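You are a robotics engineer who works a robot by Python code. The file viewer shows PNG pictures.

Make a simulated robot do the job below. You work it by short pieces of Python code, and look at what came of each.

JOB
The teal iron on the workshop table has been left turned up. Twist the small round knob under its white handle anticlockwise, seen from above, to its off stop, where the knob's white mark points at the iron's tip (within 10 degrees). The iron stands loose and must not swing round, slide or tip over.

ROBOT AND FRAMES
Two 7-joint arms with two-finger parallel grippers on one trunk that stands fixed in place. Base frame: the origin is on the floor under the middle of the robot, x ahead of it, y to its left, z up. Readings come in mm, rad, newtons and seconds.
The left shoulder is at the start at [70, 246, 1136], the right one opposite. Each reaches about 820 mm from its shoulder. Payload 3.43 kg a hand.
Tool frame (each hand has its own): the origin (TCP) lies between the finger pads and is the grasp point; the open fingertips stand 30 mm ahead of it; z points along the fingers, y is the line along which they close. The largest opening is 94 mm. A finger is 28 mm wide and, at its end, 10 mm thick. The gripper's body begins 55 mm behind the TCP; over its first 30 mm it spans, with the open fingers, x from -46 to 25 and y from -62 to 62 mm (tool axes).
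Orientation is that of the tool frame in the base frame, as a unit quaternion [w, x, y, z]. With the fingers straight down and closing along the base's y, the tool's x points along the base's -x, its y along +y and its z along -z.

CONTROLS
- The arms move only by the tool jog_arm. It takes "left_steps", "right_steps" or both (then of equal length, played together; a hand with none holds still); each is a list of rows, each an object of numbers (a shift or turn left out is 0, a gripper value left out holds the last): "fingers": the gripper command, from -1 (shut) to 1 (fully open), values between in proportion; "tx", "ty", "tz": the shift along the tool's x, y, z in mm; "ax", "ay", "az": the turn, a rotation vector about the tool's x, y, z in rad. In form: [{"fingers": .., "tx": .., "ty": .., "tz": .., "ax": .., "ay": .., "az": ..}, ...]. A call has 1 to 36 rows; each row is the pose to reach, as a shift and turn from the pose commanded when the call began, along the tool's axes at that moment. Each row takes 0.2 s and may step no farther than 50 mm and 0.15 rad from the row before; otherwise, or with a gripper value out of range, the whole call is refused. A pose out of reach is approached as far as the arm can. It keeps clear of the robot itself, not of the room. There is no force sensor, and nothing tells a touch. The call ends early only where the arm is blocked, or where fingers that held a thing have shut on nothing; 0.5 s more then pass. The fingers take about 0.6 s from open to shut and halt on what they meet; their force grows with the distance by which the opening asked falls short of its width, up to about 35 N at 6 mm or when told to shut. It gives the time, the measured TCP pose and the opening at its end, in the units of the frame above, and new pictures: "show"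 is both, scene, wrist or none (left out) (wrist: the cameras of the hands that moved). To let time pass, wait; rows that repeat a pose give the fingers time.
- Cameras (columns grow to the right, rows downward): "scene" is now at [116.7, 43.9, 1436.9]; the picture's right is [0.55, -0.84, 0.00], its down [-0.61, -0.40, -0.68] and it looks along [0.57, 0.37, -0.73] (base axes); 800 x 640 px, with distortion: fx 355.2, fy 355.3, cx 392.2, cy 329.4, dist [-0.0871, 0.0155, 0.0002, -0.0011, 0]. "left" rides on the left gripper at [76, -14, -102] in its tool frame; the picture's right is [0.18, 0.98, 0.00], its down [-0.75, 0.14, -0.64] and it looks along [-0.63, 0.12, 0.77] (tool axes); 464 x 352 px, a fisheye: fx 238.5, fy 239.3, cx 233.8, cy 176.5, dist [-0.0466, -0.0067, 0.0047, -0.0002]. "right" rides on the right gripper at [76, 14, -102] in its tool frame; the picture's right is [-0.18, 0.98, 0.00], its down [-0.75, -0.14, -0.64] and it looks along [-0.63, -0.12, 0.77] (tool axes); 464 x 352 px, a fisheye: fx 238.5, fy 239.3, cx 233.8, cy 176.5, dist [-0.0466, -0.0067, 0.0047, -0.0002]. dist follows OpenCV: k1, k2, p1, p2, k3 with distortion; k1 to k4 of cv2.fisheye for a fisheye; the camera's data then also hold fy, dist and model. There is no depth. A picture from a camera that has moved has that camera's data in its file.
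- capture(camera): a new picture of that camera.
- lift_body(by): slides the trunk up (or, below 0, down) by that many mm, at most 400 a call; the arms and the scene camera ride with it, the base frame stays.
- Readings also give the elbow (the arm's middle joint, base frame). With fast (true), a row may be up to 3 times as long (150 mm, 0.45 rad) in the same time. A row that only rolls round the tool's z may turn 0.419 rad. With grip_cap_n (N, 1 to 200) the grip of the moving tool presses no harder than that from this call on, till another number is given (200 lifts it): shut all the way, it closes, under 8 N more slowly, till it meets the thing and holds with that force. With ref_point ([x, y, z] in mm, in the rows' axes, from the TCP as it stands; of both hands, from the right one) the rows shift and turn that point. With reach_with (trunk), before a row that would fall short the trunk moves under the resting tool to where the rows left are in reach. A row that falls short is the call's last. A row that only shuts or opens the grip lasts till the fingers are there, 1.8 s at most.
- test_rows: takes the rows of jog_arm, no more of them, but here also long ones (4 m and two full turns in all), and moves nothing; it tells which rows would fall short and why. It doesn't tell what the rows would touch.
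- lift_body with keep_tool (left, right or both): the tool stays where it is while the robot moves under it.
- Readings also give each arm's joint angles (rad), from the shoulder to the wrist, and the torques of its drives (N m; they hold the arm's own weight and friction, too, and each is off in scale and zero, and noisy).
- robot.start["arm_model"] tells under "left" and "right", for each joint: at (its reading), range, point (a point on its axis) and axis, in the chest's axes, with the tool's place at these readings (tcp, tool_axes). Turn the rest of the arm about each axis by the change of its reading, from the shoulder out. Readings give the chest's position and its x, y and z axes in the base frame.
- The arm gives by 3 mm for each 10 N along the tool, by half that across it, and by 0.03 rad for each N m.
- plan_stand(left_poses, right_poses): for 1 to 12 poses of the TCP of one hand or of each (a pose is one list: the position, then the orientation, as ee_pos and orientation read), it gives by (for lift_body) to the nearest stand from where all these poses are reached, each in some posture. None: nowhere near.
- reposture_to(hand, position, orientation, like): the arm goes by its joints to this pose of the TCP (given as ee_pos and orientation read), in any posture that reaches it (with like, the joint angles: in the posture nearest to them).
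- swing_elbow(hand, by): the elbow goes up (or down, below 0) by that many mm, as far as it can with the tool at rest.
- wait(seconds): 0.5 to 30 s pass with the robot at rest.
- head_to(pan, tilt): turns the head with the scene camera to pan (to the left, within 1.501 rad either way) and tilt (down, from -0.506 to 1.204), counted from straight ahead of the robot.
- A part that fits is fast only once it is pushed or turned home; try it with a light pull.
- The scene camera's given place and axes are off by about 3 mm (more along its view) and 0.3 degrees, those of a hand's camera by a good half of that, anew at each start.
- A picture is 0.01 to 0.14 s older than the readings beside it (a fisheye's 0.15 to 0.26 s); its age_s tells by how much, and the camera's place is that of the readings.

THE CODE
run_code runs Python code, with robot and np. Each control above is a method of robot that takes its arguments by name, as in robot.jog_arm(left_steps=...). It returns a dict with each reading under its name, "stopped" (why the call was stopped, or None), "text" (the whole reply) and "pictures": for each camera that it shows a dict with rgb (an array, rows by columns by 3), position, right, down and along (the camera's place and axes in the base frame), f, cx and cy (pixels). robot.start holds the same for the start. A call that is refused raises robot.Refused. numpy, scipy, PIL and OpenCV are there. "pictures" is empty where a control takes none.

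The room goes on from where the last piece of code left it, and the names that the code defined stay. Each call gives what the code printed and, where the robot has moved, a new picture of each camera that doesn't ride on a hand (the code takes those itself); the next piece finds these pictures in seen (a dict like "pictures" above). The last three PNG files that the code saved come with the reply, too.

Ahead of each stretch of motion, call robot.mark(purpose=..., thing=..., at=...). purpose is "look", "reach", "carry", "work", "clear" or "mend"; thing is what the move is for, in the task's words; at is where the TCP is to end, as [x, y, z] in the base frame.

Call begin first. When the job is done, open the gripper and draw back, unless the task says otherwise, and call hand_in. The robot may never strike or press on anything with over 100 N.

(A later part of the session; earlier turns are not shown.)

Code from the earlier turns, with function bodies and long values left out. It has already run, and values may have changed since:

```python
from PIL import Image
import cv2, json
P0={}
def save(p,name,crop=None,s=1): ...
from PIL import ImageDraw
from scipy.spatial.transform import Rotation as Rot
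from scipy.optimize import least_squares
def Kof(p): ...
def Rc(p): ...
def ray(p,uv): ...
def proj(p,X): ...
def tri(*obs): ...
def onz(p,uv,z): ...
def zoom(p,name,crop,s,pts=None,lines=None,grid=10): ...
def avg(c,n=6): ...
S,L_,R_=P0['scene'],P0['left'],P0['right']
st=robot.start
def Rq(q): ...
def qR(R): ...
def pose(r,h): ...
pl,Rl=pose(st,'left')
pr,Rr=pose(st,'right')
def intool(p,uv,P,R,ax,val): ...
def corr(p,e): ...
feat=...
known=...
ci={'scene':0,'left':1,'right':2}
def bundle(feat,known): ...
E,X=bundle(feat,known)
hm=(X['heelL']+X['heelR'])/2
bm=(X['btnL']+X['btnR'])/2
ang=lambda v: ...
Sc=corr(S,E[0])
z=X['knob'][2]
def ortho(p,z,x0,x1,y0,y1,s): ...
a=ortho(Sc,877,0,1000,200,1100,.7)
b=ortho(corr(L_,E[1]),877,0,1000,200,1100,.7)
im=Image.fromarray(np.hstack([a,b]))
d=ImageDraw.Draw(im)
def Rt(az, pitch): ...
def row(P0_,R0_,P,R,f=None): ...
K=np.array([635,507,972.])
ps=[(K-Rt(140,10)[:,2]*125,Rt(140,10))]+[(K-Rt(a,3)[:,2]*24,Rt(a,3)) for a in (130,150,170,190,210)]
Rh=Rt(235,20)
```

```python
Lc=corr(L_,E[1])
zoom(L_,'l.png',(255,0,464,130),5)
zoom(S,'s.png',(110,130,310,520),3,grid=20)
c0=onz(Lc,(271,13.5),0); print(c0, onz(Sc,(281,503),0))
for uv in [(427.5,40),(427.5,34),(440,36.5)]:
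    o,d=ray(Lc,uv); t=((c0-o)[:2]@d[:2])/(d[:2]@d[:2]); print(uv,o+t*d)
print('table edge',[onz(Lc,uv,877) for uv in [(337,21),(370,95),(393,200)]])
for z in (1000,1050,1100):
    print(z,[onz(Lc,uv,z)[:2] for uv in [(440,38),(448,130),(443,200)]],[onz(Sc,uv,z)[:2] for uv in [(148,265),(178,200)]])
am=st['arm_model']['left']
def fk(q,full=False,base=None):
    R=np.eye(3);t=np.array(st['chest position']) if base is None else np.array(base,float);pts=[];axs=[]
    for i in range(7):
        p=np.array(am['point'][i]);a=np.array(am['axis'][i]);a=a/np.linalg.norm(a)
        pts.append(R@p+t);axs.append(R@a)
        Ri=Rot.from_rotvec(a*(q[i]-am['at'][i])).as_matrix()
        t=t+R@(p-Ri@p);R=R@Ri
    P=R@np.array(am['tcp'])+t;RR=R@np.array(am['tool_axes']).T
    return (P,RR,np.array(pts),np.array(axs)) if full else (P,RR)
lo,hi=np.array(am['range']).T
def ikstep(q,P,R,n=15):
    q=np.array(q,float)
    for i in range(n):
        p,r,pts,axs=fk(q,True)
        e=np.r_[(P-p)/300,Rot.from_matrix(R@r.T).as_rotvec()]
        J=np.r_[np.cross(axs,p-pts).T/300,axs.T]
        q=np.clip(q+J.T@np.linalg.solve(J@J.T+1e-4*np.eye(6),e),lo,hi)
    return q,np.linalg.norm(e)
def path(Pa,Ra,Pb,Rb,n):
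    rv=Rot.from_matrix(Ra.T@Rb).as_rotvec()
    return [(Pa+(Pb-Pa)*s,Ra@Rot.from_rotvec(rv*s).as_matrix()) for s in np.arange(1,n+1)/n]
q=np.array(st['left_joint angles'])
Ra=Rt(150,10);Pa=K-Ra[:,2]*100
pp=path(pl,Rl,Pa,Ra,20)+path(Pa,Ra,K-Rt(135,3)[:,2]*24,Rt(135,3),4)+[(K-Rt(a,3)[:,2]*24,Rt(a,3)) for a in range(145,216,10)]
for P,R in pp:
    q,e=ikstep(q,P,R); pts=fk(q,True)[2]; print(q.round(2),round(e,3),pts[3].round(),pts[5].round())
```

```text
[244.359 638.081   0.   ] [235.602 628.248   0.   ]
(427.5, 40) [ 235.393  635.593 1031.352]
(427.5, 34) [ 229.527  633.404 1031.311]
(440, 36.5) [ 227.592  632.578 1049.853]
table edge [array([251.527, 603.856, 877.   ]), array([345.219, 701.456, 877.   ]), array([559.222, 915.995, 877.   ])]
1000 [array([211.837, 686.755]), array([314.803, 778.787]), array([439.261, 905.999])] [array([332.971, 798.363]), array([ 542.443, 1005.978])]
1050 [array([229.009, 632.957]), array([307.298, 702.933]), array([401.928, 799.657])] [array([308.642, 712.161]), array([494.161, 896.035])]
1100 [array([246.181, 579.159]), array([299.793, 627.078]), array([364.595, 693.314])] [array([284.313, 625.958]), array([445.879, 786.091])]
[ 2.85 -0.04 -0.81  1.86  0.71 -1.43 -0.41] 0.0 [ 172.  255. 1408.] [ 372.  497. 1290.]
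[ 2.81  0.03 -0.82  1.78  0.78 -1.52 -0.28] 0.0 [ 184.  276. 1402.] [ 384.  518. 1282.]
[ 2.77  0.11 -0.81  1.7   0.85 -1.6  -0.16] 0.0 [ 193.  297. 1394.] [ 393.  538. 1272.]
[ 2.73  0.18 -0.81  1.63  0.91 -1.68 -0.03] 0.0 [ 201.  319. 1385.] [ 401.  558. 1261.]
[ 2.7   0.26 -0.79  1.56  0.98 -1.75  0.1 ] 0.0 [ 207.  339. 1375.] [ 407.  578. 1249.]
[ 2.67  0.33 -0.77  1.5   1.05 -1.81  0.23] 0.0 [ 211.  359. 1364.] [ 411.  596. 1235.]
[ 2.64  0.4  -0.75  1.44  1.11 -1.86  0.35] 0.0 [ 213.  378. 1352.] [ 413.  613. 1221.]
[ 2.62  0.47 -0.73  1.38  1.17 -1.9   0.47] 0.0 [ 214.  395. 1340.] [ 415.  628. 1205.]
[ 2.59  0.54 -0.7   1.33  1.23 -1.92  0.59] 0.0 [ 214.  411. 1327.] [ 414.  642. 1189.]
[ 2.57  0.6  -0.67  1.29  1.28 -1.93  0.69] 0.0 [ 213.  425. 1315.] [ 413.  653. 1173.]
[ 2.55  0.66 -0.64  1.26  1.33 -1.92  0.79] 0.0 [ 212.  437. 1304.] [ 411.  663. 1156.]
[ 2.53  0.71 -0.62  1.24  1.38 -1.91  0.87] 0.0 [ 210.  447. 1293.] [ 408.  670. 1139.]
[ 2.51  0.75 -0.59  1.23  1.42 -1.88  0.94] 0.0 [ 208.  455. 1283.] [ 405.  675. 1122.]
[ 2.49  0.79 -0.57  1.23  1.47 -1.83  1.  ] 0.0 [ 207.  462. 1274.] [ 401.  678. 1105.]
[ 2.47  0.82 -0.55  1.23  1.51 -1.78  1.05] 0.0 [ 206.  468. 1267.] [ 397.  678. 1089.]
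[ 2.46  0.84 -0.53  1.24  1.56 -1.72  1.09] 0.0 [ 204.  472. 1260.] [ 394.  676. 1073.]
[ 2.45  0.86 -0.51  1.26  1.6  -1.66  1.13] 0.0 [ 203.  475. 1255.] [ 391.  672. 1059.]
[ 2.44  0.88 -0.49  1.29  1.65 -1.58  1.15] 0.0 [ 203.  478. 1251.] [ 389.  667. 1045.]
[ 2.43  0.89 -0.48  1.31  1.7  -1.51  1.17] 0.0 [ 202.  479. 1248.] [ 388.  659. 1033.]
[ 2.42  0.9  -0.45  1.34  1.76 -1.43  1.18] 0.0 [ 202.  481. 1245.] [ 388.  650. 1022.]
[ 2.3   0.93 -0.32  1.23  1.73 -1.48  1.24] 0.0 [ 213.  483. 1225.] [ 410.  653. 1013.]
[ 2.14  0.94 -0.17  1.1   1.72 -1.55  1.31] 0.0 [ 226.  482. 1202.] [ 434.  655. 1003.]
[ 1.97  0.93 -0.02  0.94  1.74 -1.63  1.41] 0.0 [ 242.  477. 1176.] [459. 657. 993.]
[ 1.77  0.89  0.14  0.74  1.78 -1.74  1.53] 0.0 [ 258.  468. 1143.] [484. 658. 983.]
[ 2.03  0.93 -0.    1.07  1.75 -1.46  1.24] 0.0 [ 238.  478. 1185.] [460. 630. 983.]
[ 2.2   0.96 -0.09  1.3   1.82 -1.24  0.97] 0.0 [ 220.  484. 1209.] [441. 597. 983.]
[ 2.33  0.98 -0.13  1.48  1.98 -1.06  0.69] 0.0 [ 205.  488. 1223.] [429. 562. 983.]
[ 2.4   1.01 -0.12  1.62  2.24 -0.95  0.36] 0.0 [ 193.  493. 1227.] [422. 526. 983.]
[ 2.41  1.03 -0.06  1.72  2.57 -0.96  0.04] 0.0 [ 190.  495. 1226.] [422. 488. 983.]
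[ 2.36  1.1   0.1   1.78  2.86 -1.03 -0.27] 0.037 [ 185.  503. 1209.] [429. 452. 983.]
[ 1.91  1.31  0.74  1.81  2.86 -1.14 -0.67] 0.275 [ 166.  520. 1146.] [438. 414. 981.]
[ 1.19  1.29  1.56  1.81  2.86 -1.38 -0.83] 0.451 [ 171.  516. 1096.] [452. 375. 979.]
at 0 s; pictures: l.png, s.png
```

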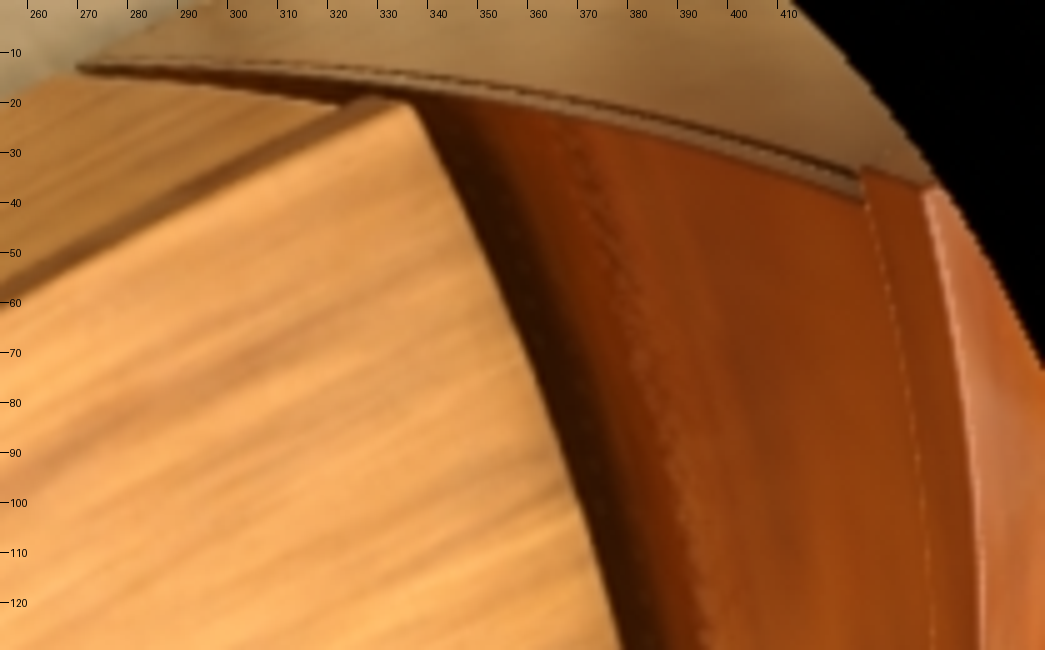

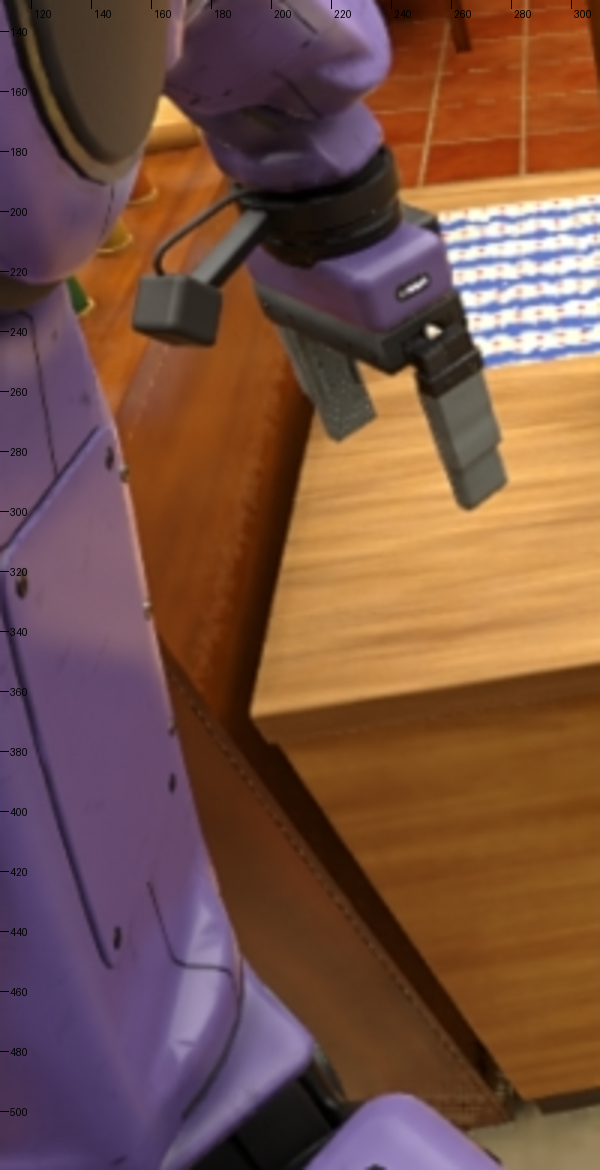

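```python
rng=np.random.default_rng(0)
for az in (128,140,165,190,200,210):
    R=Rt(az,3);P=K-R[:,2]*24; sols=[]
    for i in range(120):
        q,e=ikstep(rng.uniform(lo,hi),P,R,40)
        if e<1e-3:
            el=fk(q,True)[2][3]
            if el[1]>330 and el[1]-el[0]>100: sols.append((np.sign(q[5]),el[2],q,el))
    sols.sort(key=lambda s:(s[0],s[1]));last=None
    print('az',az)
    for s in sols:
        if last is None or s[0]!=last[0] or s[1]-last[1]>45: print('  ',s[2].round(2),s[3].round()); last=s
```

```text
az 128
az 140
   [ 0.77  0.41 -2.29  0.92 -1.3  -2.    2.37] [262. 382. 965.]
   [ 0.63  1.12  2.57  0.92  0.01 -1.25  1.8 ] [ 173.  499. 1037.]
   [ 1.67  1.18  0.81  0.92  1.04 -1.33  1.42] [ 203.  505. 1128.]
   [ 0.76  0.42 -2.3   0.92  0.54  1.99 -2.09] [261. 383. 964.]
   [ 0.63  1.12  2.57  0.92  2.46  1.25 -2.04] [ 173.  499. 1037.]
   [ 1.65  1.18  0.84  0.92 -2.86  1.32 -2.45] [ 202.  505. 1127.]
az 165
   [ 0.4   0.25 -2.42  1.48 -1.55 -1.3   2.38] [198. 337. 890.]
   [ 0.28  1.42  2.57  1.48  0.7  -0.42  0.91] [ 111.  529. 1086.]
   [ 1.92  1.44  0.74  1.48  1.22 -0.58  0.67] [ 130.  530. 1134.]
   [ 2.35  1.17  0.04  1.48  1.72 -0.86  0.62] [ 173.  512. 1194.]
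   [ 2.17  0.58 -0.43  1.48  2.53 -1.49  0.97] [ 280.  414. 1246.]
   [ 0.28  1.42  2.57  1.48 -2.65  0.42 -2.44] [ 111.  529. 1086.]
   [ 1.91  1.45  0.75  1.48 -2.22  0.57 -2.77] [ 130.  530. 1134.]
az 190
   [ 0.25  1.42  2.57  1.75  2.64 -0.58 -0.91] [ 109.  529. 1083.]
   [ 2.02  1.43  0.64  1.75  2.63 -0.73 -0.57] [ 134.  530. 1140.]
   [ 2.39  0.95 -0.07  1.75  2.79 -1.05  0.01] [ 206.  482. 1238.]
   [ 0.25  1.42  2.57  1.75 -0.8   0.58  1.94] [ 109.  529. 1083.]
   [ 1.74  1.46  0.95  1.75 -0.88  0.7   2.14] [ 128.  531. 1128.]
   [ 2.33  0.66 -0.23  1.75 -0.87  1.22  2.79] [ 253.  429. 1269.]
az 200
   [ 0.29  1.32  2.57  1.79 -0.67  0.84  1.6 ] [ 119.  522. 1060.]
   [ 1.32  1.42  1.41  1.79 -0.7   0.93  1.82] [ 139.  527. 1113.]
   [ 2.12  1.29  0.49  1.79 -0.71  1.03  2.01] [ 163.  520. 1162.]
   [ 2.34  0.89  0.01  1.79 -0.66  1.19  2.37] [ 223.  470. 1241.]
az 210
   [ 0.35  1.19  2.57  1.79 -0.7   1.1   1.37] [ 136.  509. 1030.]
   [ 0.87  1.32  1.93  1.79 -0.67  1.18  1.54] [ 152.  520. 1081.]
   [-1.15  1.93 -2.52  1.79 -0.59  1.28  1.83] [ 188.  511. 1162.]
   [ 2.24  0.93  0.2   1.79 -0.49  1.34  2.1 ] [ 227.  475. 1223.]
   [ 2.26  0.49 -0.12  1.79 -0.3   1.35  2.53] [ 285.  385. 1275.]
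at 0 s; pictures: none, as the robot has not moved
```

```python
def prof(n,ramp=0.25):
    t=(np.arange(n)+.5)/n; v=np.minimum(1,np.minimum(t,1-t)/ramp); return np.cumsum(v)/v.sum()
def fcmd(w): return w/47.-1
def seg(Pa,Ra,Pb,Rb,n,ramp=.25):
    rv=Rot.from_matrix(Ra.T@Rb).as_rotvec()
    return [(Pa+(Pb-Pa)*s,Ra@Rot.from_rotvec(rv*s).as_matrix()) for s in prof(n,ramp)]
Ra=Rt(152,5);Pa=K-Ra[:,2]*100+[0,0,2]
pp=seg(pl,Rl,Pa,Ra,26)
rows=[row(pl,Rl,P,R,fcmd(94-(94-54)*min(1,(i+1)/10))) for i,(P,R) in enumerate(pp)]
q=np.array(st['left_joint angles'])
for P,R in pp[::3]+pp[-1:]:
    q,e=ikstep(q,P,R); w=fk(q,True)[2][5]; print(P.round(),w.round(),round((400-(w[1]-w[0]))/1.414),round(e,3))
t=robot.test_rows(left_steps=rows)['text'];print(t)
if 'short' not in t:
    robot.mark(purpose='reach',thing="the iron's knob",at=Pa.tolist())
    r=robot.jog_arm(left_steps=rows); print(r['text'])
    cmdP,cmdR=Pa,Ra
    L1=avg('left');L1['cam']='left';S1=avg('scene');S1['cam']='scene'
    zoom(L1,'l.png',(0,0,464,352),2,grid=50)
```

```text
[ 360.  476. 1106.] [ 360.  478. 1296.] 200 0.0
[ 371.  481. 1099.] [ 375.  503. 1288.] 192 0.0
[ 396.  491. 1083.] [ 399.  559. 1260.] 169 0.0
[ 424.  503. 1064.] [ 411.  617. 1215.] 137 0.0
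[ 453.  515. 1045.] [ 408.  658. 1161.] 106 0.0
[ 482.  527. 1026.] [ 398.  678. 1104.] 85 0.0
[ 511.  539. 1007.] [ 386.  675. 1051.] 79 0.0
[535. 549. 991.] [ 380.  656. 1014.] 88 0.0
[546. 553. 983.] [ 380.  644. 1000.] 96 0.0
[547. 554. 983.] [380. 643. 999.] 97 0.0
every row is in reach
time_s: 5.7
left_ee_pos: [547.7, 553.2, 982.3]
left_orientation: [0.166, 0.715, -0.18, 0.655]
left_gripper_width: 54.3
left_joint angles: [2.381, 0.934, -0.421, 1.365, 1.864, -1.473, 1.108]
left_joint torques: [11.24, -9.49, 2.18, -5.57, 0.62, -0.58, -0.11]
left_elbow: [201.0, 485.4, 1234.1]
right_ee_pos: [419.0, 67.0, 1201.4]
right_orientation: [0.0, -0.001, 1.0, -0.001]
right_gripper_width: 94.0
right_joint angles: [2.265, 0.073, 1.491, 1.304, 1.508, 2.14, -2.627]
right_joint torques: [14.79, 4.18, 6.39, -4.36, 0.05, 0.09, 0.0]
right_elbow: [293.7, -238.8, 1320.6]
left joints allow a turn about the tool's z of: [4.538, -1.92]
trunk travel left (down, up): [-716.0, 124.0]
chest position: [0.5, -0.5, 1135.6]
chest axes: [[1.0, 0.0, -0.0002], [0.0, 1.0, -0.0002], [0.0002, 0.0002, 1.0]]
head pan, tilt: [0.581, 0.822]
at 6 s; pictures: scene, l.png
```

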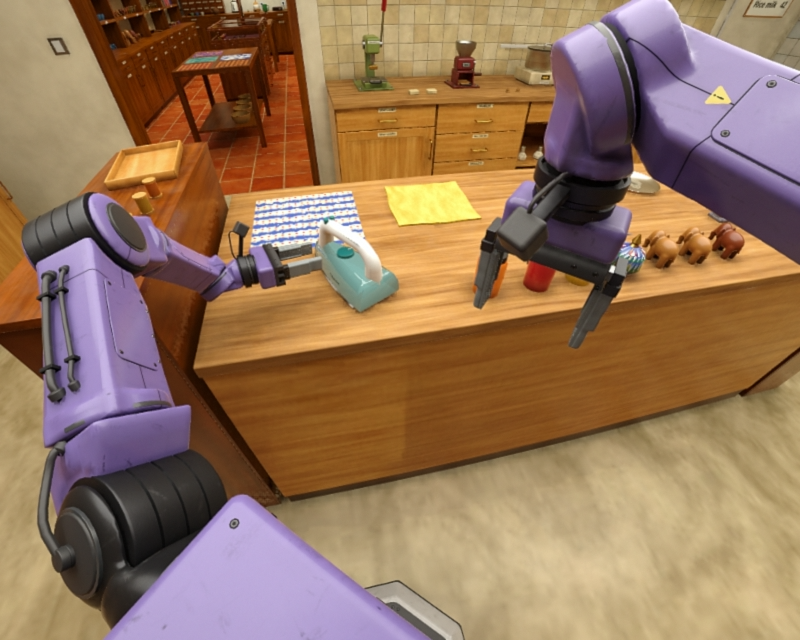

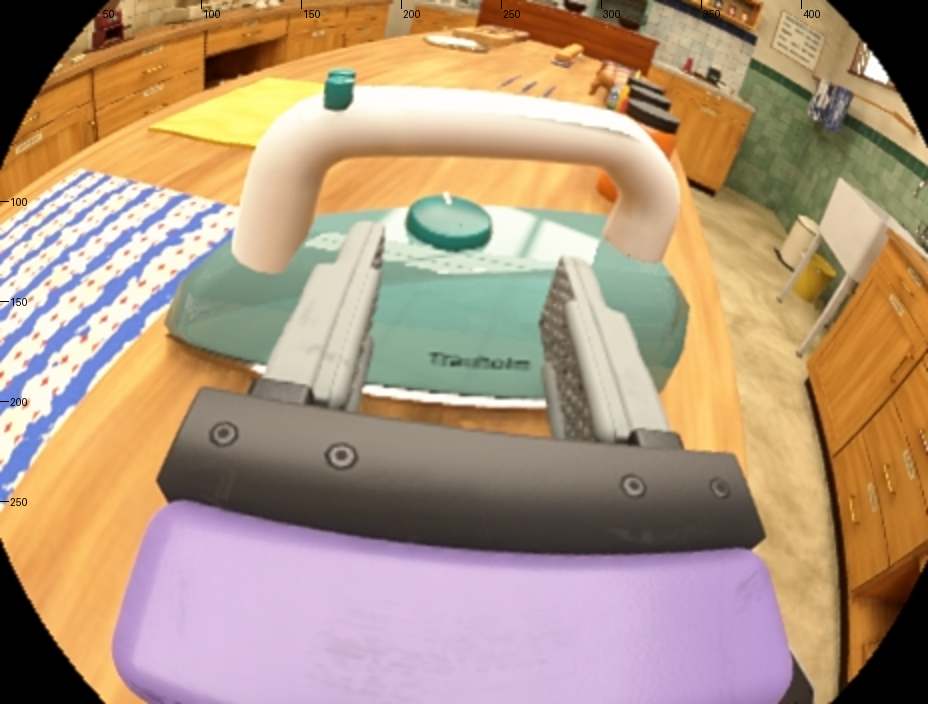

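```python
r1=r;p1,R1=pose(r1,'left')
zoom(L1,'l.png',(165,85,305,175),8)
zoom(L1,'l2.png',(75,25,355,215),4,grid=20)
zoom(S1,'s.png',(265,205,405,320),8)
```

```text
at 6 s; pictures: l.png, l2.png, s.png
```

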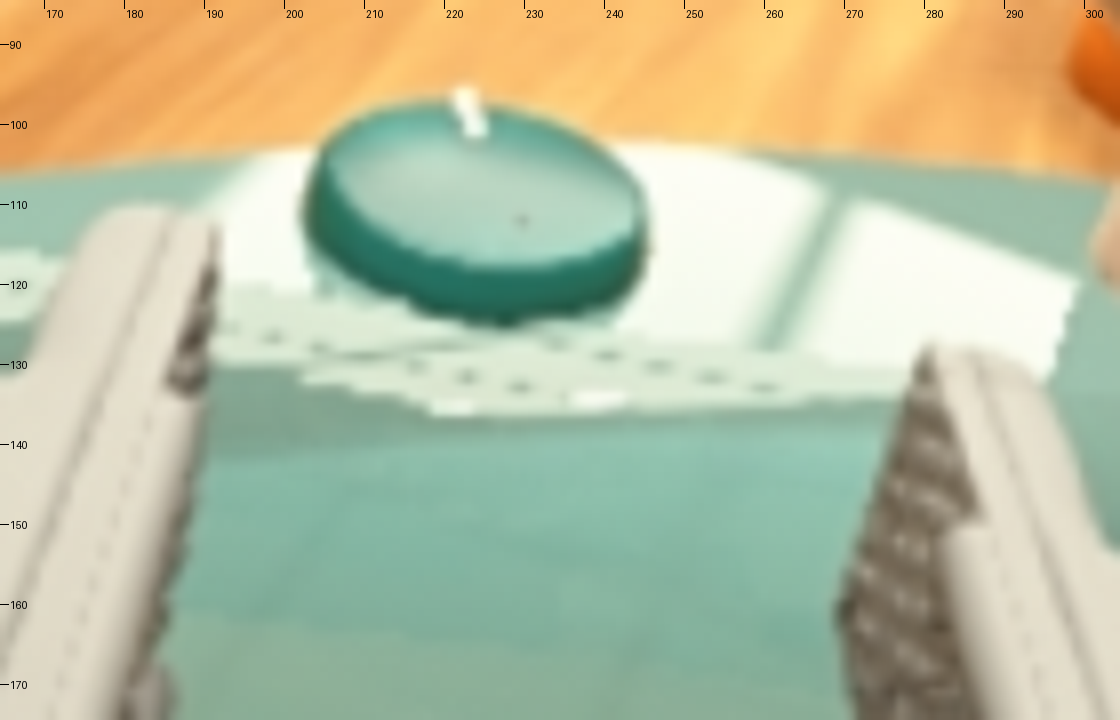

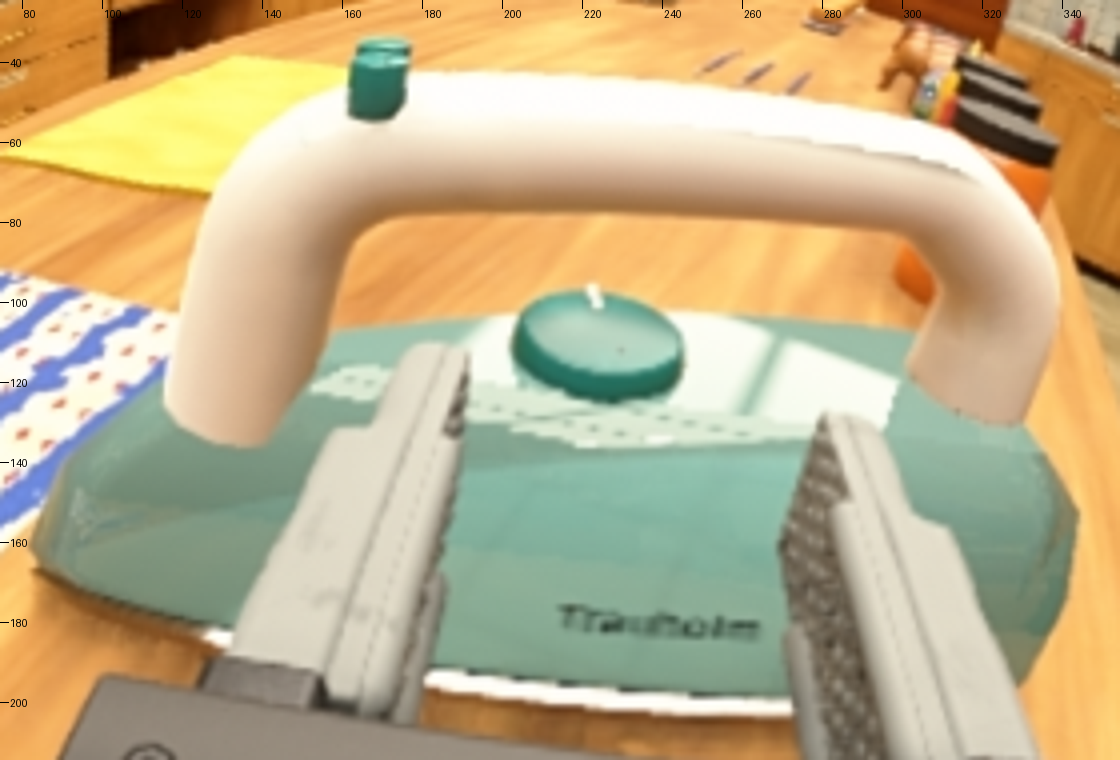

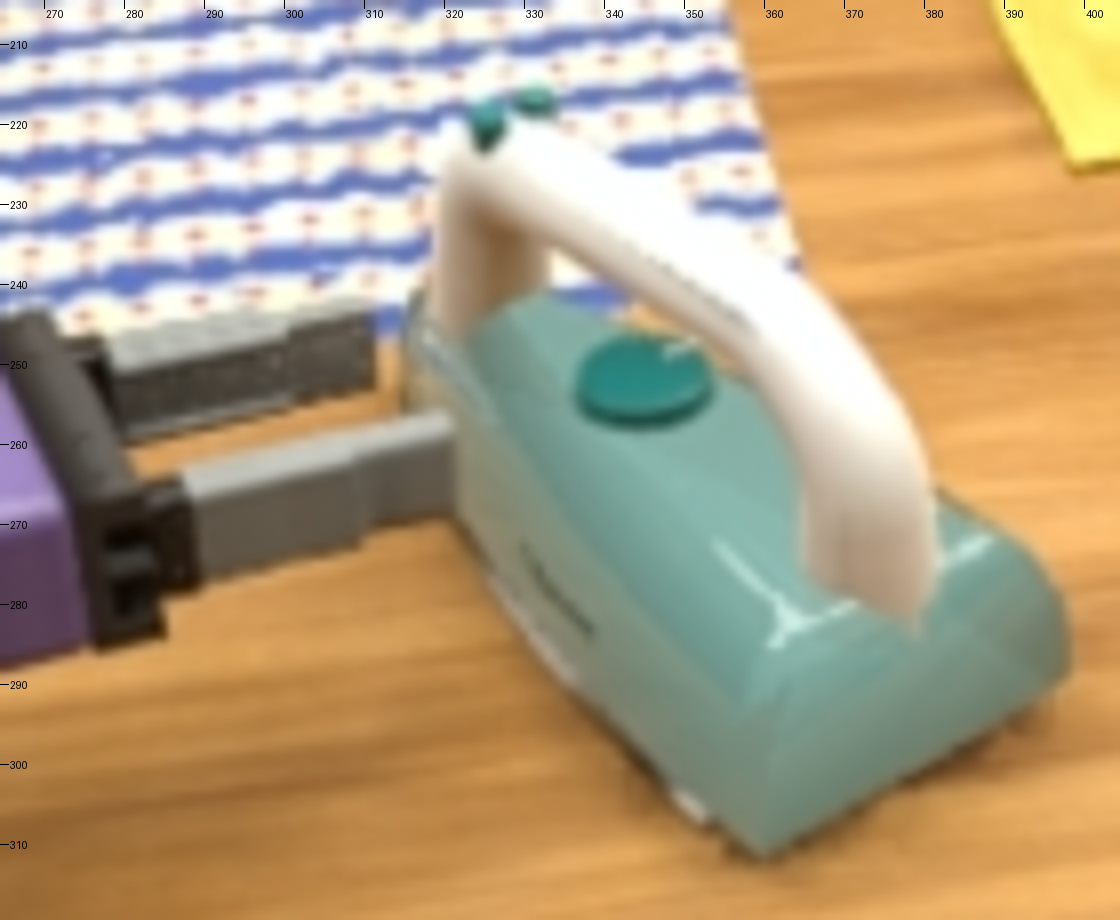

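```python
feat['knob']=[(S,(345.2,251.2)),(R_,(433.3,152.3)),(L1,(224.3,107.0)),(S1,(344.9,251.0))]
feat['btnL']+=[(L1,(169,39.5))]
feat['btnR']+=[(L1,(170.3,35.5))]
feat['logo0']+=[(L1,(264.5,182.5))]
feat['logo1']+=[(L1,(214,176.5))]
feat['htext']+=[(L1,(319,69.5))]; del feat['htext']
feat['mark']=[(S1,(349.6,247.9)),(L1,(223.3,98.5))]
w=54.3/2
known1=[(L1,p1+R1@np.array(v),uv) for v,uv in [((14,w,29),(280,127.3)),((-14,w,29),(268.7,161)),((14,-w,29),(192,111.5))]]
known1+=[(S1,p1+R1@np.array(v),uv) for v,uv in [((14,-w,29),(311.3,243.5)),((-14,-w,29),(311.7,252.7)),((14,w,29),(320.5,255.5)),((-14,w+10,29),(321.8,268.5))]]
E,X=bundle(feat,known+known1)
for p,Xi,uv in known1: print(proj(corr(p,E[ci[p['cam']]]),Xi)[0]-uv)
for n in feat: print(n,[np.round(proj(corr(p,E[ci[p['cam']]]),X[n])[0]-uv,1) for p,uv in feat[n]])
hm=(X['heelL']+X['heelR'])/2; bm=(X['btnL']+X['btnR'])/2
print(ang(bm-hm),ang(X['knob']-hm),ang(bm-X['knob']),ang(X['heelR']-X['heelL'])+90, 'mark',ang(X['mark']-X['knob']))
L1c=corr(L1,E[1]);S1c=corr(S1,E[0])
def circ(c,r,n=48): a=np.linspace(0,2*np.pi,n); return np.c_[c[0]+r*np.cos(a),c[1]+r*np.sin(a),np.full(n,c[2])]
k=X['knob']
zoom(L1c,'l.png',(190,85,260,135),14,lines=[circ(k,19.5),circ(k-[0,0,7],19.5)])
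zoom(S1c,'s.png',(325,235,365,268),20,lines=[circ(k,19.5),circ(k-[0,0,7],19.5)])
```

```text
cost 18.797107830259478
[[-0.    -0.005 -0.     0.943 -1.969  1.747]
 [ 0.003 -0.002  0.001  0.047  0.077  0.79 ]
 [-0.    -0.003  0.     1.94  -1.187  1.643]]
heelL [551.  407.3 892.5] [1.6 1.  2. ]
heelR [657.2 374.6 896. ] [8.7 6.4 9.7]
knob [637.8 510.3 962.4] [1.1 0.7 0.8]
btnL [ 645.4  564.7 1025.3] [1.5 0.6 0.7]
btnR [ 661.7  559.9 1025.2] [1.5 0.7 0.7]
hrear [615.  400.8 931.3] [6.6 5.8 7.6]
logo0 [579.7 487.4 914.4] [1.  0.7 1.1]
logo1 [600.7 529.9 914.6] [1.2 0.6 1.3]
tcorner [252.  602.6 875.2] [0.9 2.3 3.7]
sole [556.3 431.9 888.2] [1.7 1.1 2.1]
mark [650.5 506.  964.8] [1.5 0.9 1. ]
[-1.408 -0.561]
[-1.794  1.169]
[-0.861  0.465]
[-0.444 -0.559]
[0.069 0.962]
[-1.128 -0.1  ]
[-0.043  0.265]
heelL [array([ 0.1, -0.4]), array([-0.2, -0.4]), array([ 0.1, -0. ])]
heelR [array([0.1, 0.3]), array([0.3, 0.2])]
knob [array([-0.3, -0.2]), array([-0.1,  0.9]), array([0.2, 0.4]), array([-0.1, -0. ])]
btnL [array([ 0.2, -0.3]), array([ 0.2, -0.2]), array([0. , 0.1])]
btnR [array([ 0.3, -0.1]), array([-0.2, -0.6]), array([-0.1, -0.2])]
hrear [array([-0.1, -0.2]), array([-0.2, -0.1])]
logo0 [array([0.1, 0. ]), array([-0. ,  0.2]), array([0. , 0.1])]
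logo1 [array([0.2, 0.4]), array([0.4, 0.3]), array([ 0.1, -0. ])]
tcorner [array([-0.1,  0. ]), array([-0.1,  0.1])]
sole [array([0.3, 0.4]), array([ 0., -0.]), array([0.5, 0.1])]
mark [array([-0. ,  0.1]), array([-0. , -0.1])]
73.9023764508278 74.2358669078573 73.14031980738359 72.86661875032972 mark -18.90523414430946
at 6 s; pictures: l.png, s.png
```

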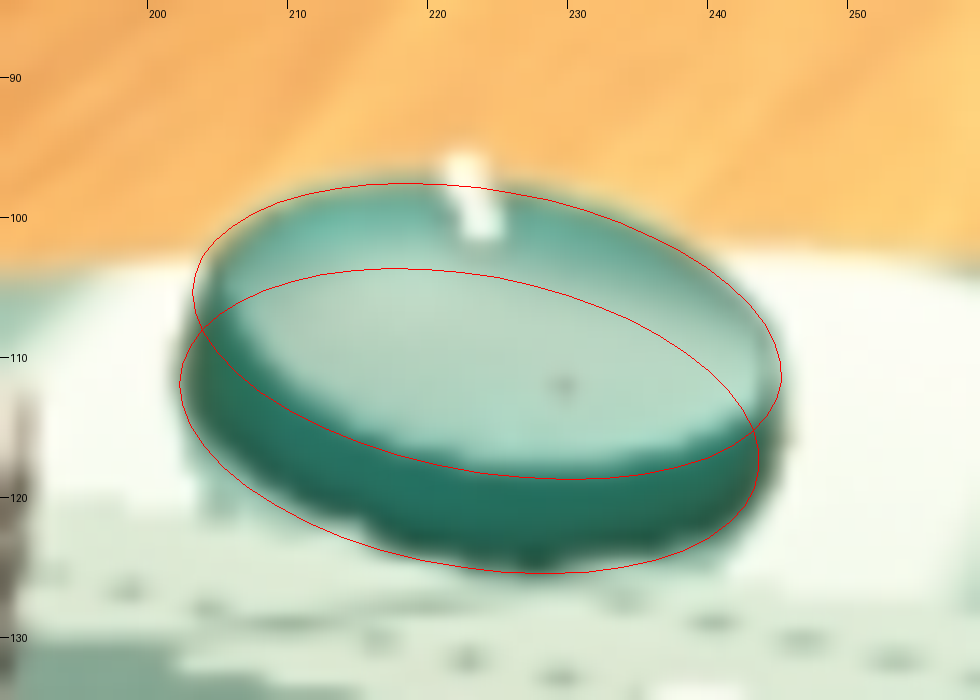

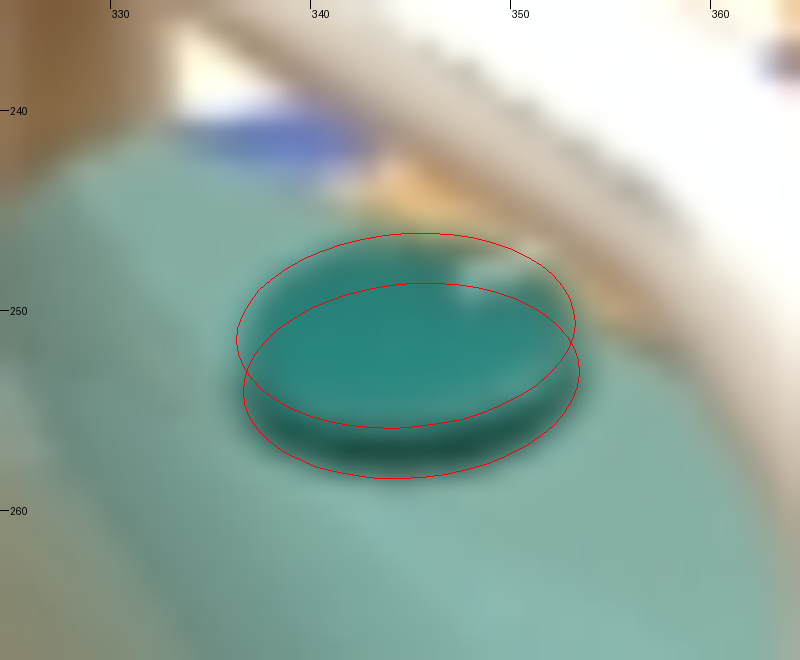

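```python
H=73.6;h=np.radians(H);U=np.array([np.cos(h),np.sin(h),0]);V=np.array([-np.sin(h),np.cos(h),0]);Z=np.array([0,0,1.])
def onv(p,uv,v=0):
    o,d=ray(p,uv);t=(v-(o-k)@V)/(d@V);x=o+t*d;return np.array([(x-k)@U,(x-k)@V,x[2]])
print('inner');
for uv in [(144,128),(150,120),(156,107),(160,91),(164,82),(175,77.5),(200,77),(230,77),(260,78.5),(298,82),(308,93),(306,105),(301.5,118)]: print(uv,onv(L1c,uv))
print('outer')
for uv in [(115,122),(120,95),(128,70),(150,50),(200,42.5),(230,44),(260,48),(300,56),(325,70),(339,98),(331,128),(82,163)]: print(uv,onv(L1c,uv))
print('pillar foot',onv(L1c,(135,136),15),onv(L1c,(322,130.5),15))
print(onv(S1c,(331,240.7),-12),onv(S1c,(322,248),15))
print('cam',(L1c['position']-k)@U,(L1c['position']-k)@V,L1c['position'][2])
I=lambda u,v,z: k*[1,1,0]+u*U+v*V+z*Z
lines=[[I(u,v,955) for u in np.linspace(-80,60,15)] for v in (-20,0,20)]+[[I(u,v,955) for v in (-20,20)] for u in (-80,-40,40,60)]
zoom(L1c,'l.png',(105,65,345,175),5,lines=lines,grid=20)
zoom(S1c,'s.png',(300,205,405,320),8,lines=lines)
```

```text
inner
(144, 128) [ 73.903   0.    937.824]
(150, 120) [ 67.849   0.    946.779]
(156, 107) [ 62.212  -0.    960.656]
(160, 91) [ 58.993  -0.    976.729]
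(164, 82) [ 55.898  -0.    985.378]
(175, 77.5) [ 46.841  -0.    989.758]
(200, 77) [ 25.916   0.    991.141]
(230, 77) [  0.469  -0.    993.286]
(260, 78.5) [-26.369   0.    995.222]
(298, 82) [-64.145  -0.    998.057]
(308, 93) [-79.122   0.    988.504]
(306, 105) [-82.075  -0.    974.751]
(301.5, 118) [-82.833  -0.    958.666]
outer
(115, 122) [102.37    0.    945.379]
(120, 95) [ 95.146  -0.    973.616]
(128, 70) [ 87.171   0.    997.095]
(150, 50) [  69.089   -0.    1014.372]
(200, 42.5) [  30.014   -0.    1022.073]
(230, 44) [   6.08    -0.    1023.301]
(260, 48) [ -19.349   -0.    1023.727]
(300, 56) [ -57.487   -0.    1024.164]
(325, 70) [ -88.434   -0.    1016.883]
(339, 98) [-119.178    0.     990.389]
(331, 128) [-127.21   -0.    950.85]
(82, 163) [150.317   0.    894.139]
pillar foot [ 80.6    15.    939.646] [-103.006   15.     955.588]
[ 78.855 -12.    946.236] [ 80.418  15.    935.92 ]
cam 47.95623752547726 187.41320207667312 1067.306020059102
at 6 s; pictures: l.png, s.png
```

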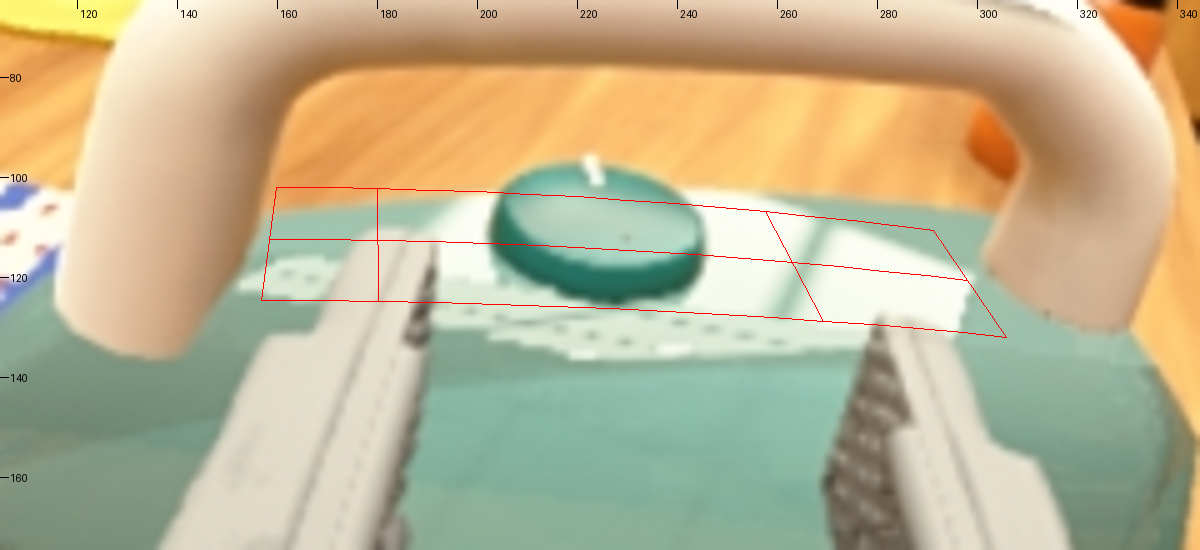

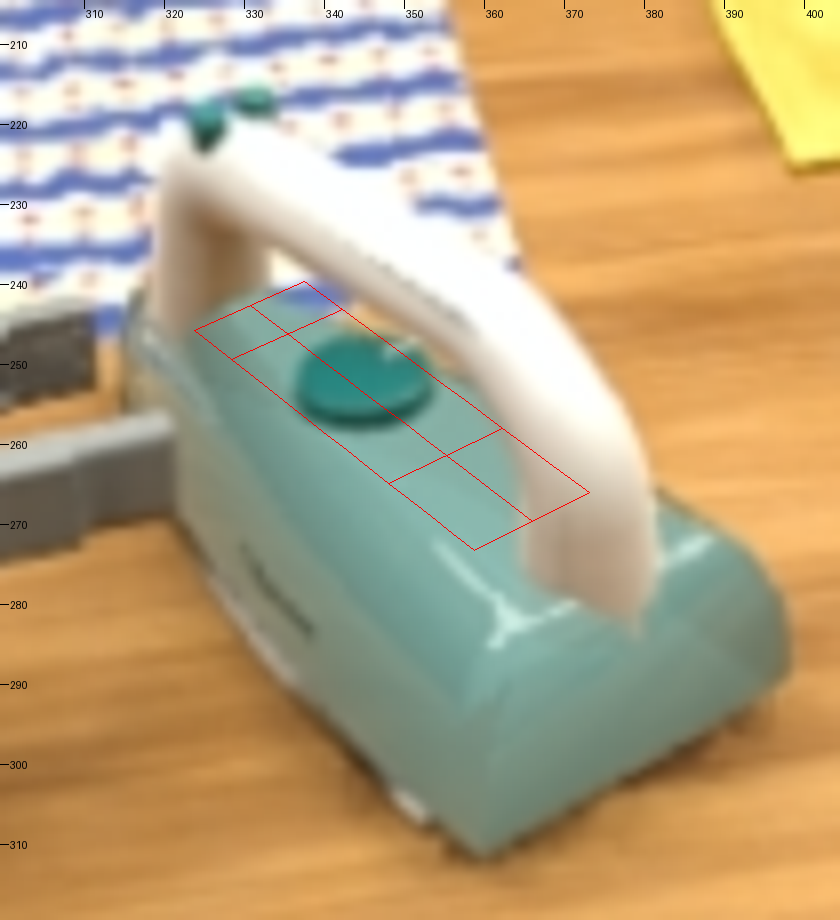

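```python
L1h=avg('left',16);L1h['cam']='left'
zoom(L1h,'l.png',(197,90,252,130),20,grid=5)
g=L1h['rgb'][...,0].astype(float)
np.set_printoptions(linewidth=250)
print('   ',' '.join('%3d'%c for c in range(200,249)))
for y in range(94,129): print('%3d'%y,' '.join('%3d'%v for v in g[y,200:249]))
```

```text
200 201 202 203 204 205 206 207 208 209 210 211 212 213 214 215 216 217 218 219 220 221 222 223 224 225 226 227 228 229 230 231 232 233 234 235 236 237 238 239 240 241 242 243 244 245 246 247 248
 94 251 249 249 250 252 253 253 252 252 249 250 254 255 255 255 255 254 253 253 252 251 249 247 248 252 254 254 254 254 254 254 254 254 254 254 255 255 255 255 254 254 255 255 255 254 253 253 254 254
 95 249 250 251 252 253 253 254 253 251 251 254 255 255 255 254 253 251 251 251 250 247 246 250 252 251 251 253 255 254 253 252 253 254 255 255 255 255 255 255 255 255 255 255 254 253 254 254 254 255
 96 249 251 253 254 254 254 253 251 251 253 255 255 252 248 247 244 241 240 239 238 235 245 255 255 255 244 247 250 250 250 251 253 254 255 255 254 253 253 254 255 255 255 254 253 253 255 255 255 255
 97 251 253 254 254 254 254 252 251 252 253 250 245 238 231 221 213 203 195 191 189 188 212 255 255 248 225 228 232 236 240 245 248 251 253 254 254 254 254 255 255 255 254 252 253 254 255 255 255 255
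 98 254 254 254 254 254 253 252 251 249 243 227 205 188 177 165 157 150 142 138 136 140 170 231 254 232 191 170 171 184 198 213 232 240 245 248 250 253 255 255 255 254 253 254 255 255 255 255 254 254
 99 254 254 254 253 252 252 250 244 226 200 176 146 126 120 117 116 114 112 112 111 114 134 184 239 230 180 126 118 130 143 156 176 189 204 223 240 248 253 254 253 253 254 255 255 255 255 254 253 254
100 253 254 253 253 253 251 241 212 170 132 121 112 107 108 110 112 113 114 115 115 115 118 147 225 239 194 122 104 105 108 112 117 125 142 168 197 220 238 246 249 252 254 254 252 252 253 252 252 254
101 251 251 251 251 249 237 196 154 123 106 106 109 112 117 120 123 126 128 129 131 130 130 148 209 227 192 127 109 106 105 103 101 101 105 113 130 159 193 224 240 249 251 249 247 247 247 248 249 249
102 244 244 245 245 233 194 145 117 108 107 112 119 125 130 136 140 143 145 147 149 148 147 148 163 166 151 128 121 118 114 111 108 106 104 102 104 114 132 163 205 237 250 251 250 249 250 250 251 246
103 246 250 252 248 210 144 112 108 112 117 123 130 137 144 150 155 159 162 164 165 165 163 159 157 154 147 141 136 132 128 123 120 117 113 110 107 106 109 121 149 186 226 254 255 255 255 255 255 255
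104 255 255 255 252 188 107 106 115 122 129 136 142 149 156 162 168 172 175 177 178 177 175 172 168 164 160 156 152 148 144 139 135 132 128 123 120 116 113 112 117 137 176 224 254 255 255 255 255 255
105 255 255 255 225 149  90 108 123 134 142 148 154 161 168 172 177 180 182 183 184 183 182 179 177 174 171 168 165 162 158 155 152 148 143 139 135 130 126 122 118 118 134 171 224 252 255 255 255 255
106 254 255 254 191 114  73  91 123 142 150 156 162 168 174 177 180 182 185 185 186 185 185 183 182 179 178 175 174 172 170 168 165 162 158 155 151 146 142 137 132 127 124 133 169 224 252 255 255 255
107 255 255 251 166  90  61  77 120 145 156 160 166 171 175 178 180 182 183 184 184 184 183 182 182 182 181 180 179 178 177 176 174 172 170 167 164 161 157 153 148 142 136 133 142 182 229 254 254 254
108 255 255 232 141  73  52  64 101 135 157 164 168 172 175 177 178 179 180 181 182 182 182 182 181 181 182 181 181 181 180 180 179 178 177 175 173 171 168 164 161 157 152 147 142 147 196 251 254 254
109 255 250 201 117  63  48  50  74 114 149 164 168 170 172 173 175 176 177 177 178 178 178 179 179 180 180 180 180 180 180 181 180 180 180 179 178 176 174 173 170 167 164 160 152 139 178 241 253 254
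110 255 246 186 107  60  46  43  54  89 127 154 165 168 169 170 172 173 173 174 175 175 176 176 177 177 177 178 178 180 181 181 181 181 180 179 180 179 178 177 176 174 172 170 164 147 170 226 252 254
111 254 239 170  96  57  46  41  43  58  89 127 153 162 166 168 169 169 171 172 172 173 173 174 175 175 176 177 178 179 179 177 181 180 179 179 179 179 179 178 178 178 177 176 172 150 163 212 251 254
112 254 237 170  93  56  46  41  39  43  60  89 121 140 154 163 165 167 168 169 170 170 171 171 172 173 174 174 176 176 168 161 175 178 178 177 177 177 178 178 178 178 178 179 172 137 147 205 250 254
113 253 240 184  97  54  45  41  39  38  44  57  82 105 126 145 155 161 165 166 167 168 169 169 169 171 172 173 174 176 172 168 175 175 175 175 175 176 176 177 177 178 176 172 159 118 132 203 250 254
114 252 244 201 111  60  44  41  39  38  38  42  51  68  89 112 136 148 154 156 161 164 165 166 167 168 170 170 171 171 173 173 173 173 173 173 173 174 174 175 173 169 155 134 117  93 125 202 250 254
115 252 247 218 142  82  48  39  38  38  38  38  39  42  53  75 105 120 129 139 150 156 158 158 161 164 167 168 167 167 168 170 171 171 172 172 171 170 168 164 151 139 114  81  67  71 121 198 248 253
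116 252 250 232 165 111  72  46  36  36  38  39  38  38  39  44  55  66  87 114 130 135 136 140 147 154 160 163 162 160 161 164 166 166 165 163 159 154 147 132 101  80  64  51  48  65 118 193 246 253
117 251 250 237 176 138 110  79  48  36  36  38  38  38  37  38  38  41  52  66  73  76  84 100 123 134 138 140 140 139 139 140 140 138 130 117 100  90  84  75  58  47  42  43  48  70 136 220 250 252
118 251 250 240 199 164 142 119  85  52  37  37  36  37  38  37  37  36  38  40  40  42  48  61  78  84  85  87  87  87  87  87  87  85  79  68  55  48  45  43  40  39  40  43  51  76 147 235 251 252
119 250 249 247 236 186 156 148 133  91  63  48  36  35  36  36  36  36  36  36  35  34  35  38  42  42  42  43  44  45  45  45  45  45  44  41  38  36  36  37  38  39  41  43  55  96 167 242 251 250
120 247 247 246 239 187 156 154 157 144 121  89  54  40  35  34  36  35  36  36  35  35  35  35  35  34  34  34  34  34  35  35  34  35  36  36  36  37  38  38  39  39  40  44  69 134 203 249 250 249
121 232 230 229 221 186 164 165 178 168 155 139 114  85  64  53  48  37  34  35  34  34  35  34  35  34  35  35  35  35  36  36  36  36  37  37  37  37  37  37  38  37  42  59 106 176 232 249 249 248
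122 217 217 216 212 198 189 192 201 192 181 171 161 148 140 131 113  66  39  34  33  33  33  34  34  34  34  34  35  36  36  36  36  36  36  36  36  35  36  38  40  44  65 106 159 212 243 248 248 247
123 215 215 215 215 214 214 215 216 212 202 195 194 199 200 193 171 115  75  51  36  34  34  35  33  33  34  35  34  35  35  36  37  37  38  37  36  36  48  66  76  88 111 150 203 236 246 247 246 246
124 215 214 215 215 216 216 216 217 217 215 215 216 217 215 209 198 171 140 111  91  83  77  67  49  44  45  43  33  32  40  53  63  71  77  80  78  77  89 113 126 140 160 192 233 245 247 246 246 246
125 214 214 215 215 215 216 216 216 216 216 217 217 218 217 216 216 212 207 202 196 182 167 141 102  87  84  76  55  52  70  98 120 138 153 162 162 158 157 160 162 165 190 232 243 245 244 245 246 245
126 203 211 214 214 213 214 215 216 216 215 216 216 216 216 216 217 217 217 217 215 209 201 188 169 158 151 144 133 133 140 149 159 167 174 181 185 189 193 197 200 201 210 226 228 228 233 242 244 244
127 198 209 212 208 198 199 207 215 215 214 215 214 212 209 206 203 200 197 194 190 187 186 186 186 185 184 183 184 188 190 192 193 188 180 176 184 197 207 213 215 215 216 218 218 218 222 231 233 233
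128 213 214 210 196 173 177 192 205 204 202 200 199 197 193 191 188 184 180 178 175 172 175 181 187 193 198 203 209 212 215 216 214 205 192 182 188 201 211 214 208 201 200 207 214 216 216 218 218 218
at 6 s; pictures: l.png
```

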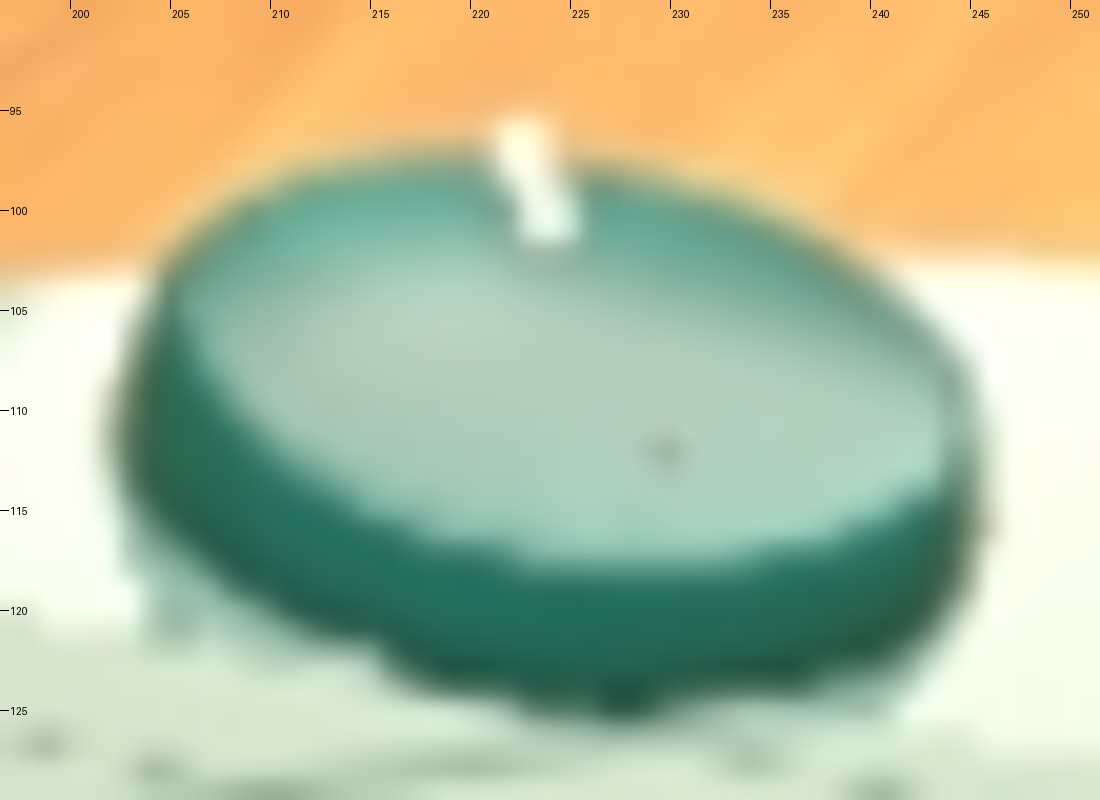

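```python
top=[(205.1,102),(206.1,101),(207.8,100),(209.7,99),(212,98.1),(215,97.6),(219,97.2),(227,97.8),(230,98.5),(233,99.2),(236,100.7),(239,102.4),(241,103.8),(243,105.8),(244.3,108),(244.3,111),(243.7,113),(241.6,115),(239,116),(235,117),(232,117.6),(228,117.7),(224,117.6),(219,116.5),(215,115),(212,113),(209.5,111.4),(207.2,108),(206,106)]
bot=[(202.3,111),(202.4,113),(203,115),(205.6,117),(208,119),(211,120.7),(214,121.7),(217,123),(220,124.2),(224,125.3),(228,125.7),(232,124.7),(236,124.3),(240,123.4),(242,122),(243.8,120),(244.9,118),(245.2,116)]
def fitc(p,pts,z,tilt=True):
    def res(x):
        n=Z+(x[3]*U+x[4]*V if tilt else 0);c=I(x[0],x[1],z);out=[]
        for uv in pts:
            o,d=ray(p,uv);y=o+d*((c-o)@n)/(d@n);out.append(np.linalg.norm(y-c)-x[2])
        return out
    s=least_squares(res,[0,0,19,0,0] if tilt else [0,0,19]);return s.x,np.std(s.fun)
for t in (True,False): print(fitc(L1c,top,962.4,t),fitc(L1c,bot,955.4,t))
fl=lambda P,R,w:[[P+R@np.array(v) for v in [(14,s*w,8),(14,s*w,30),(-14,s*w,30),(-14,s*w,8)]] for s in (1,-1)]+[[P+R@np.array(v) for v in [(14,s*w,30),(14,s*(w+10),30),(14,s*(w+10),2)]] for s in (1,-1)]
zoom(corr(L1h,E[1]),'l.png',(160,100,310,200),8,lines=fl(p1,R1,27.15))
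zoom(L1h,'l2.png',(160,100,310,200),8,lines=fl(p1,R1,27.15))
```

```text
(array([-0.787, -1.488, 18.32 ,  0.008,  0.032]), np.float64(0.3833651360760357)) (array([-1.099, -4.215, 21.   , -0.018,  0.074]), np.float64(0.3872784894869155))
(array([-0.83 , -1.544, 18.886]), np.float64(0.5410298886225035)) (array([-0.906, -1.511, 20.314]), np.float64(0.441173105585722))
at 6 s; pictures: l.png, l2.png
```

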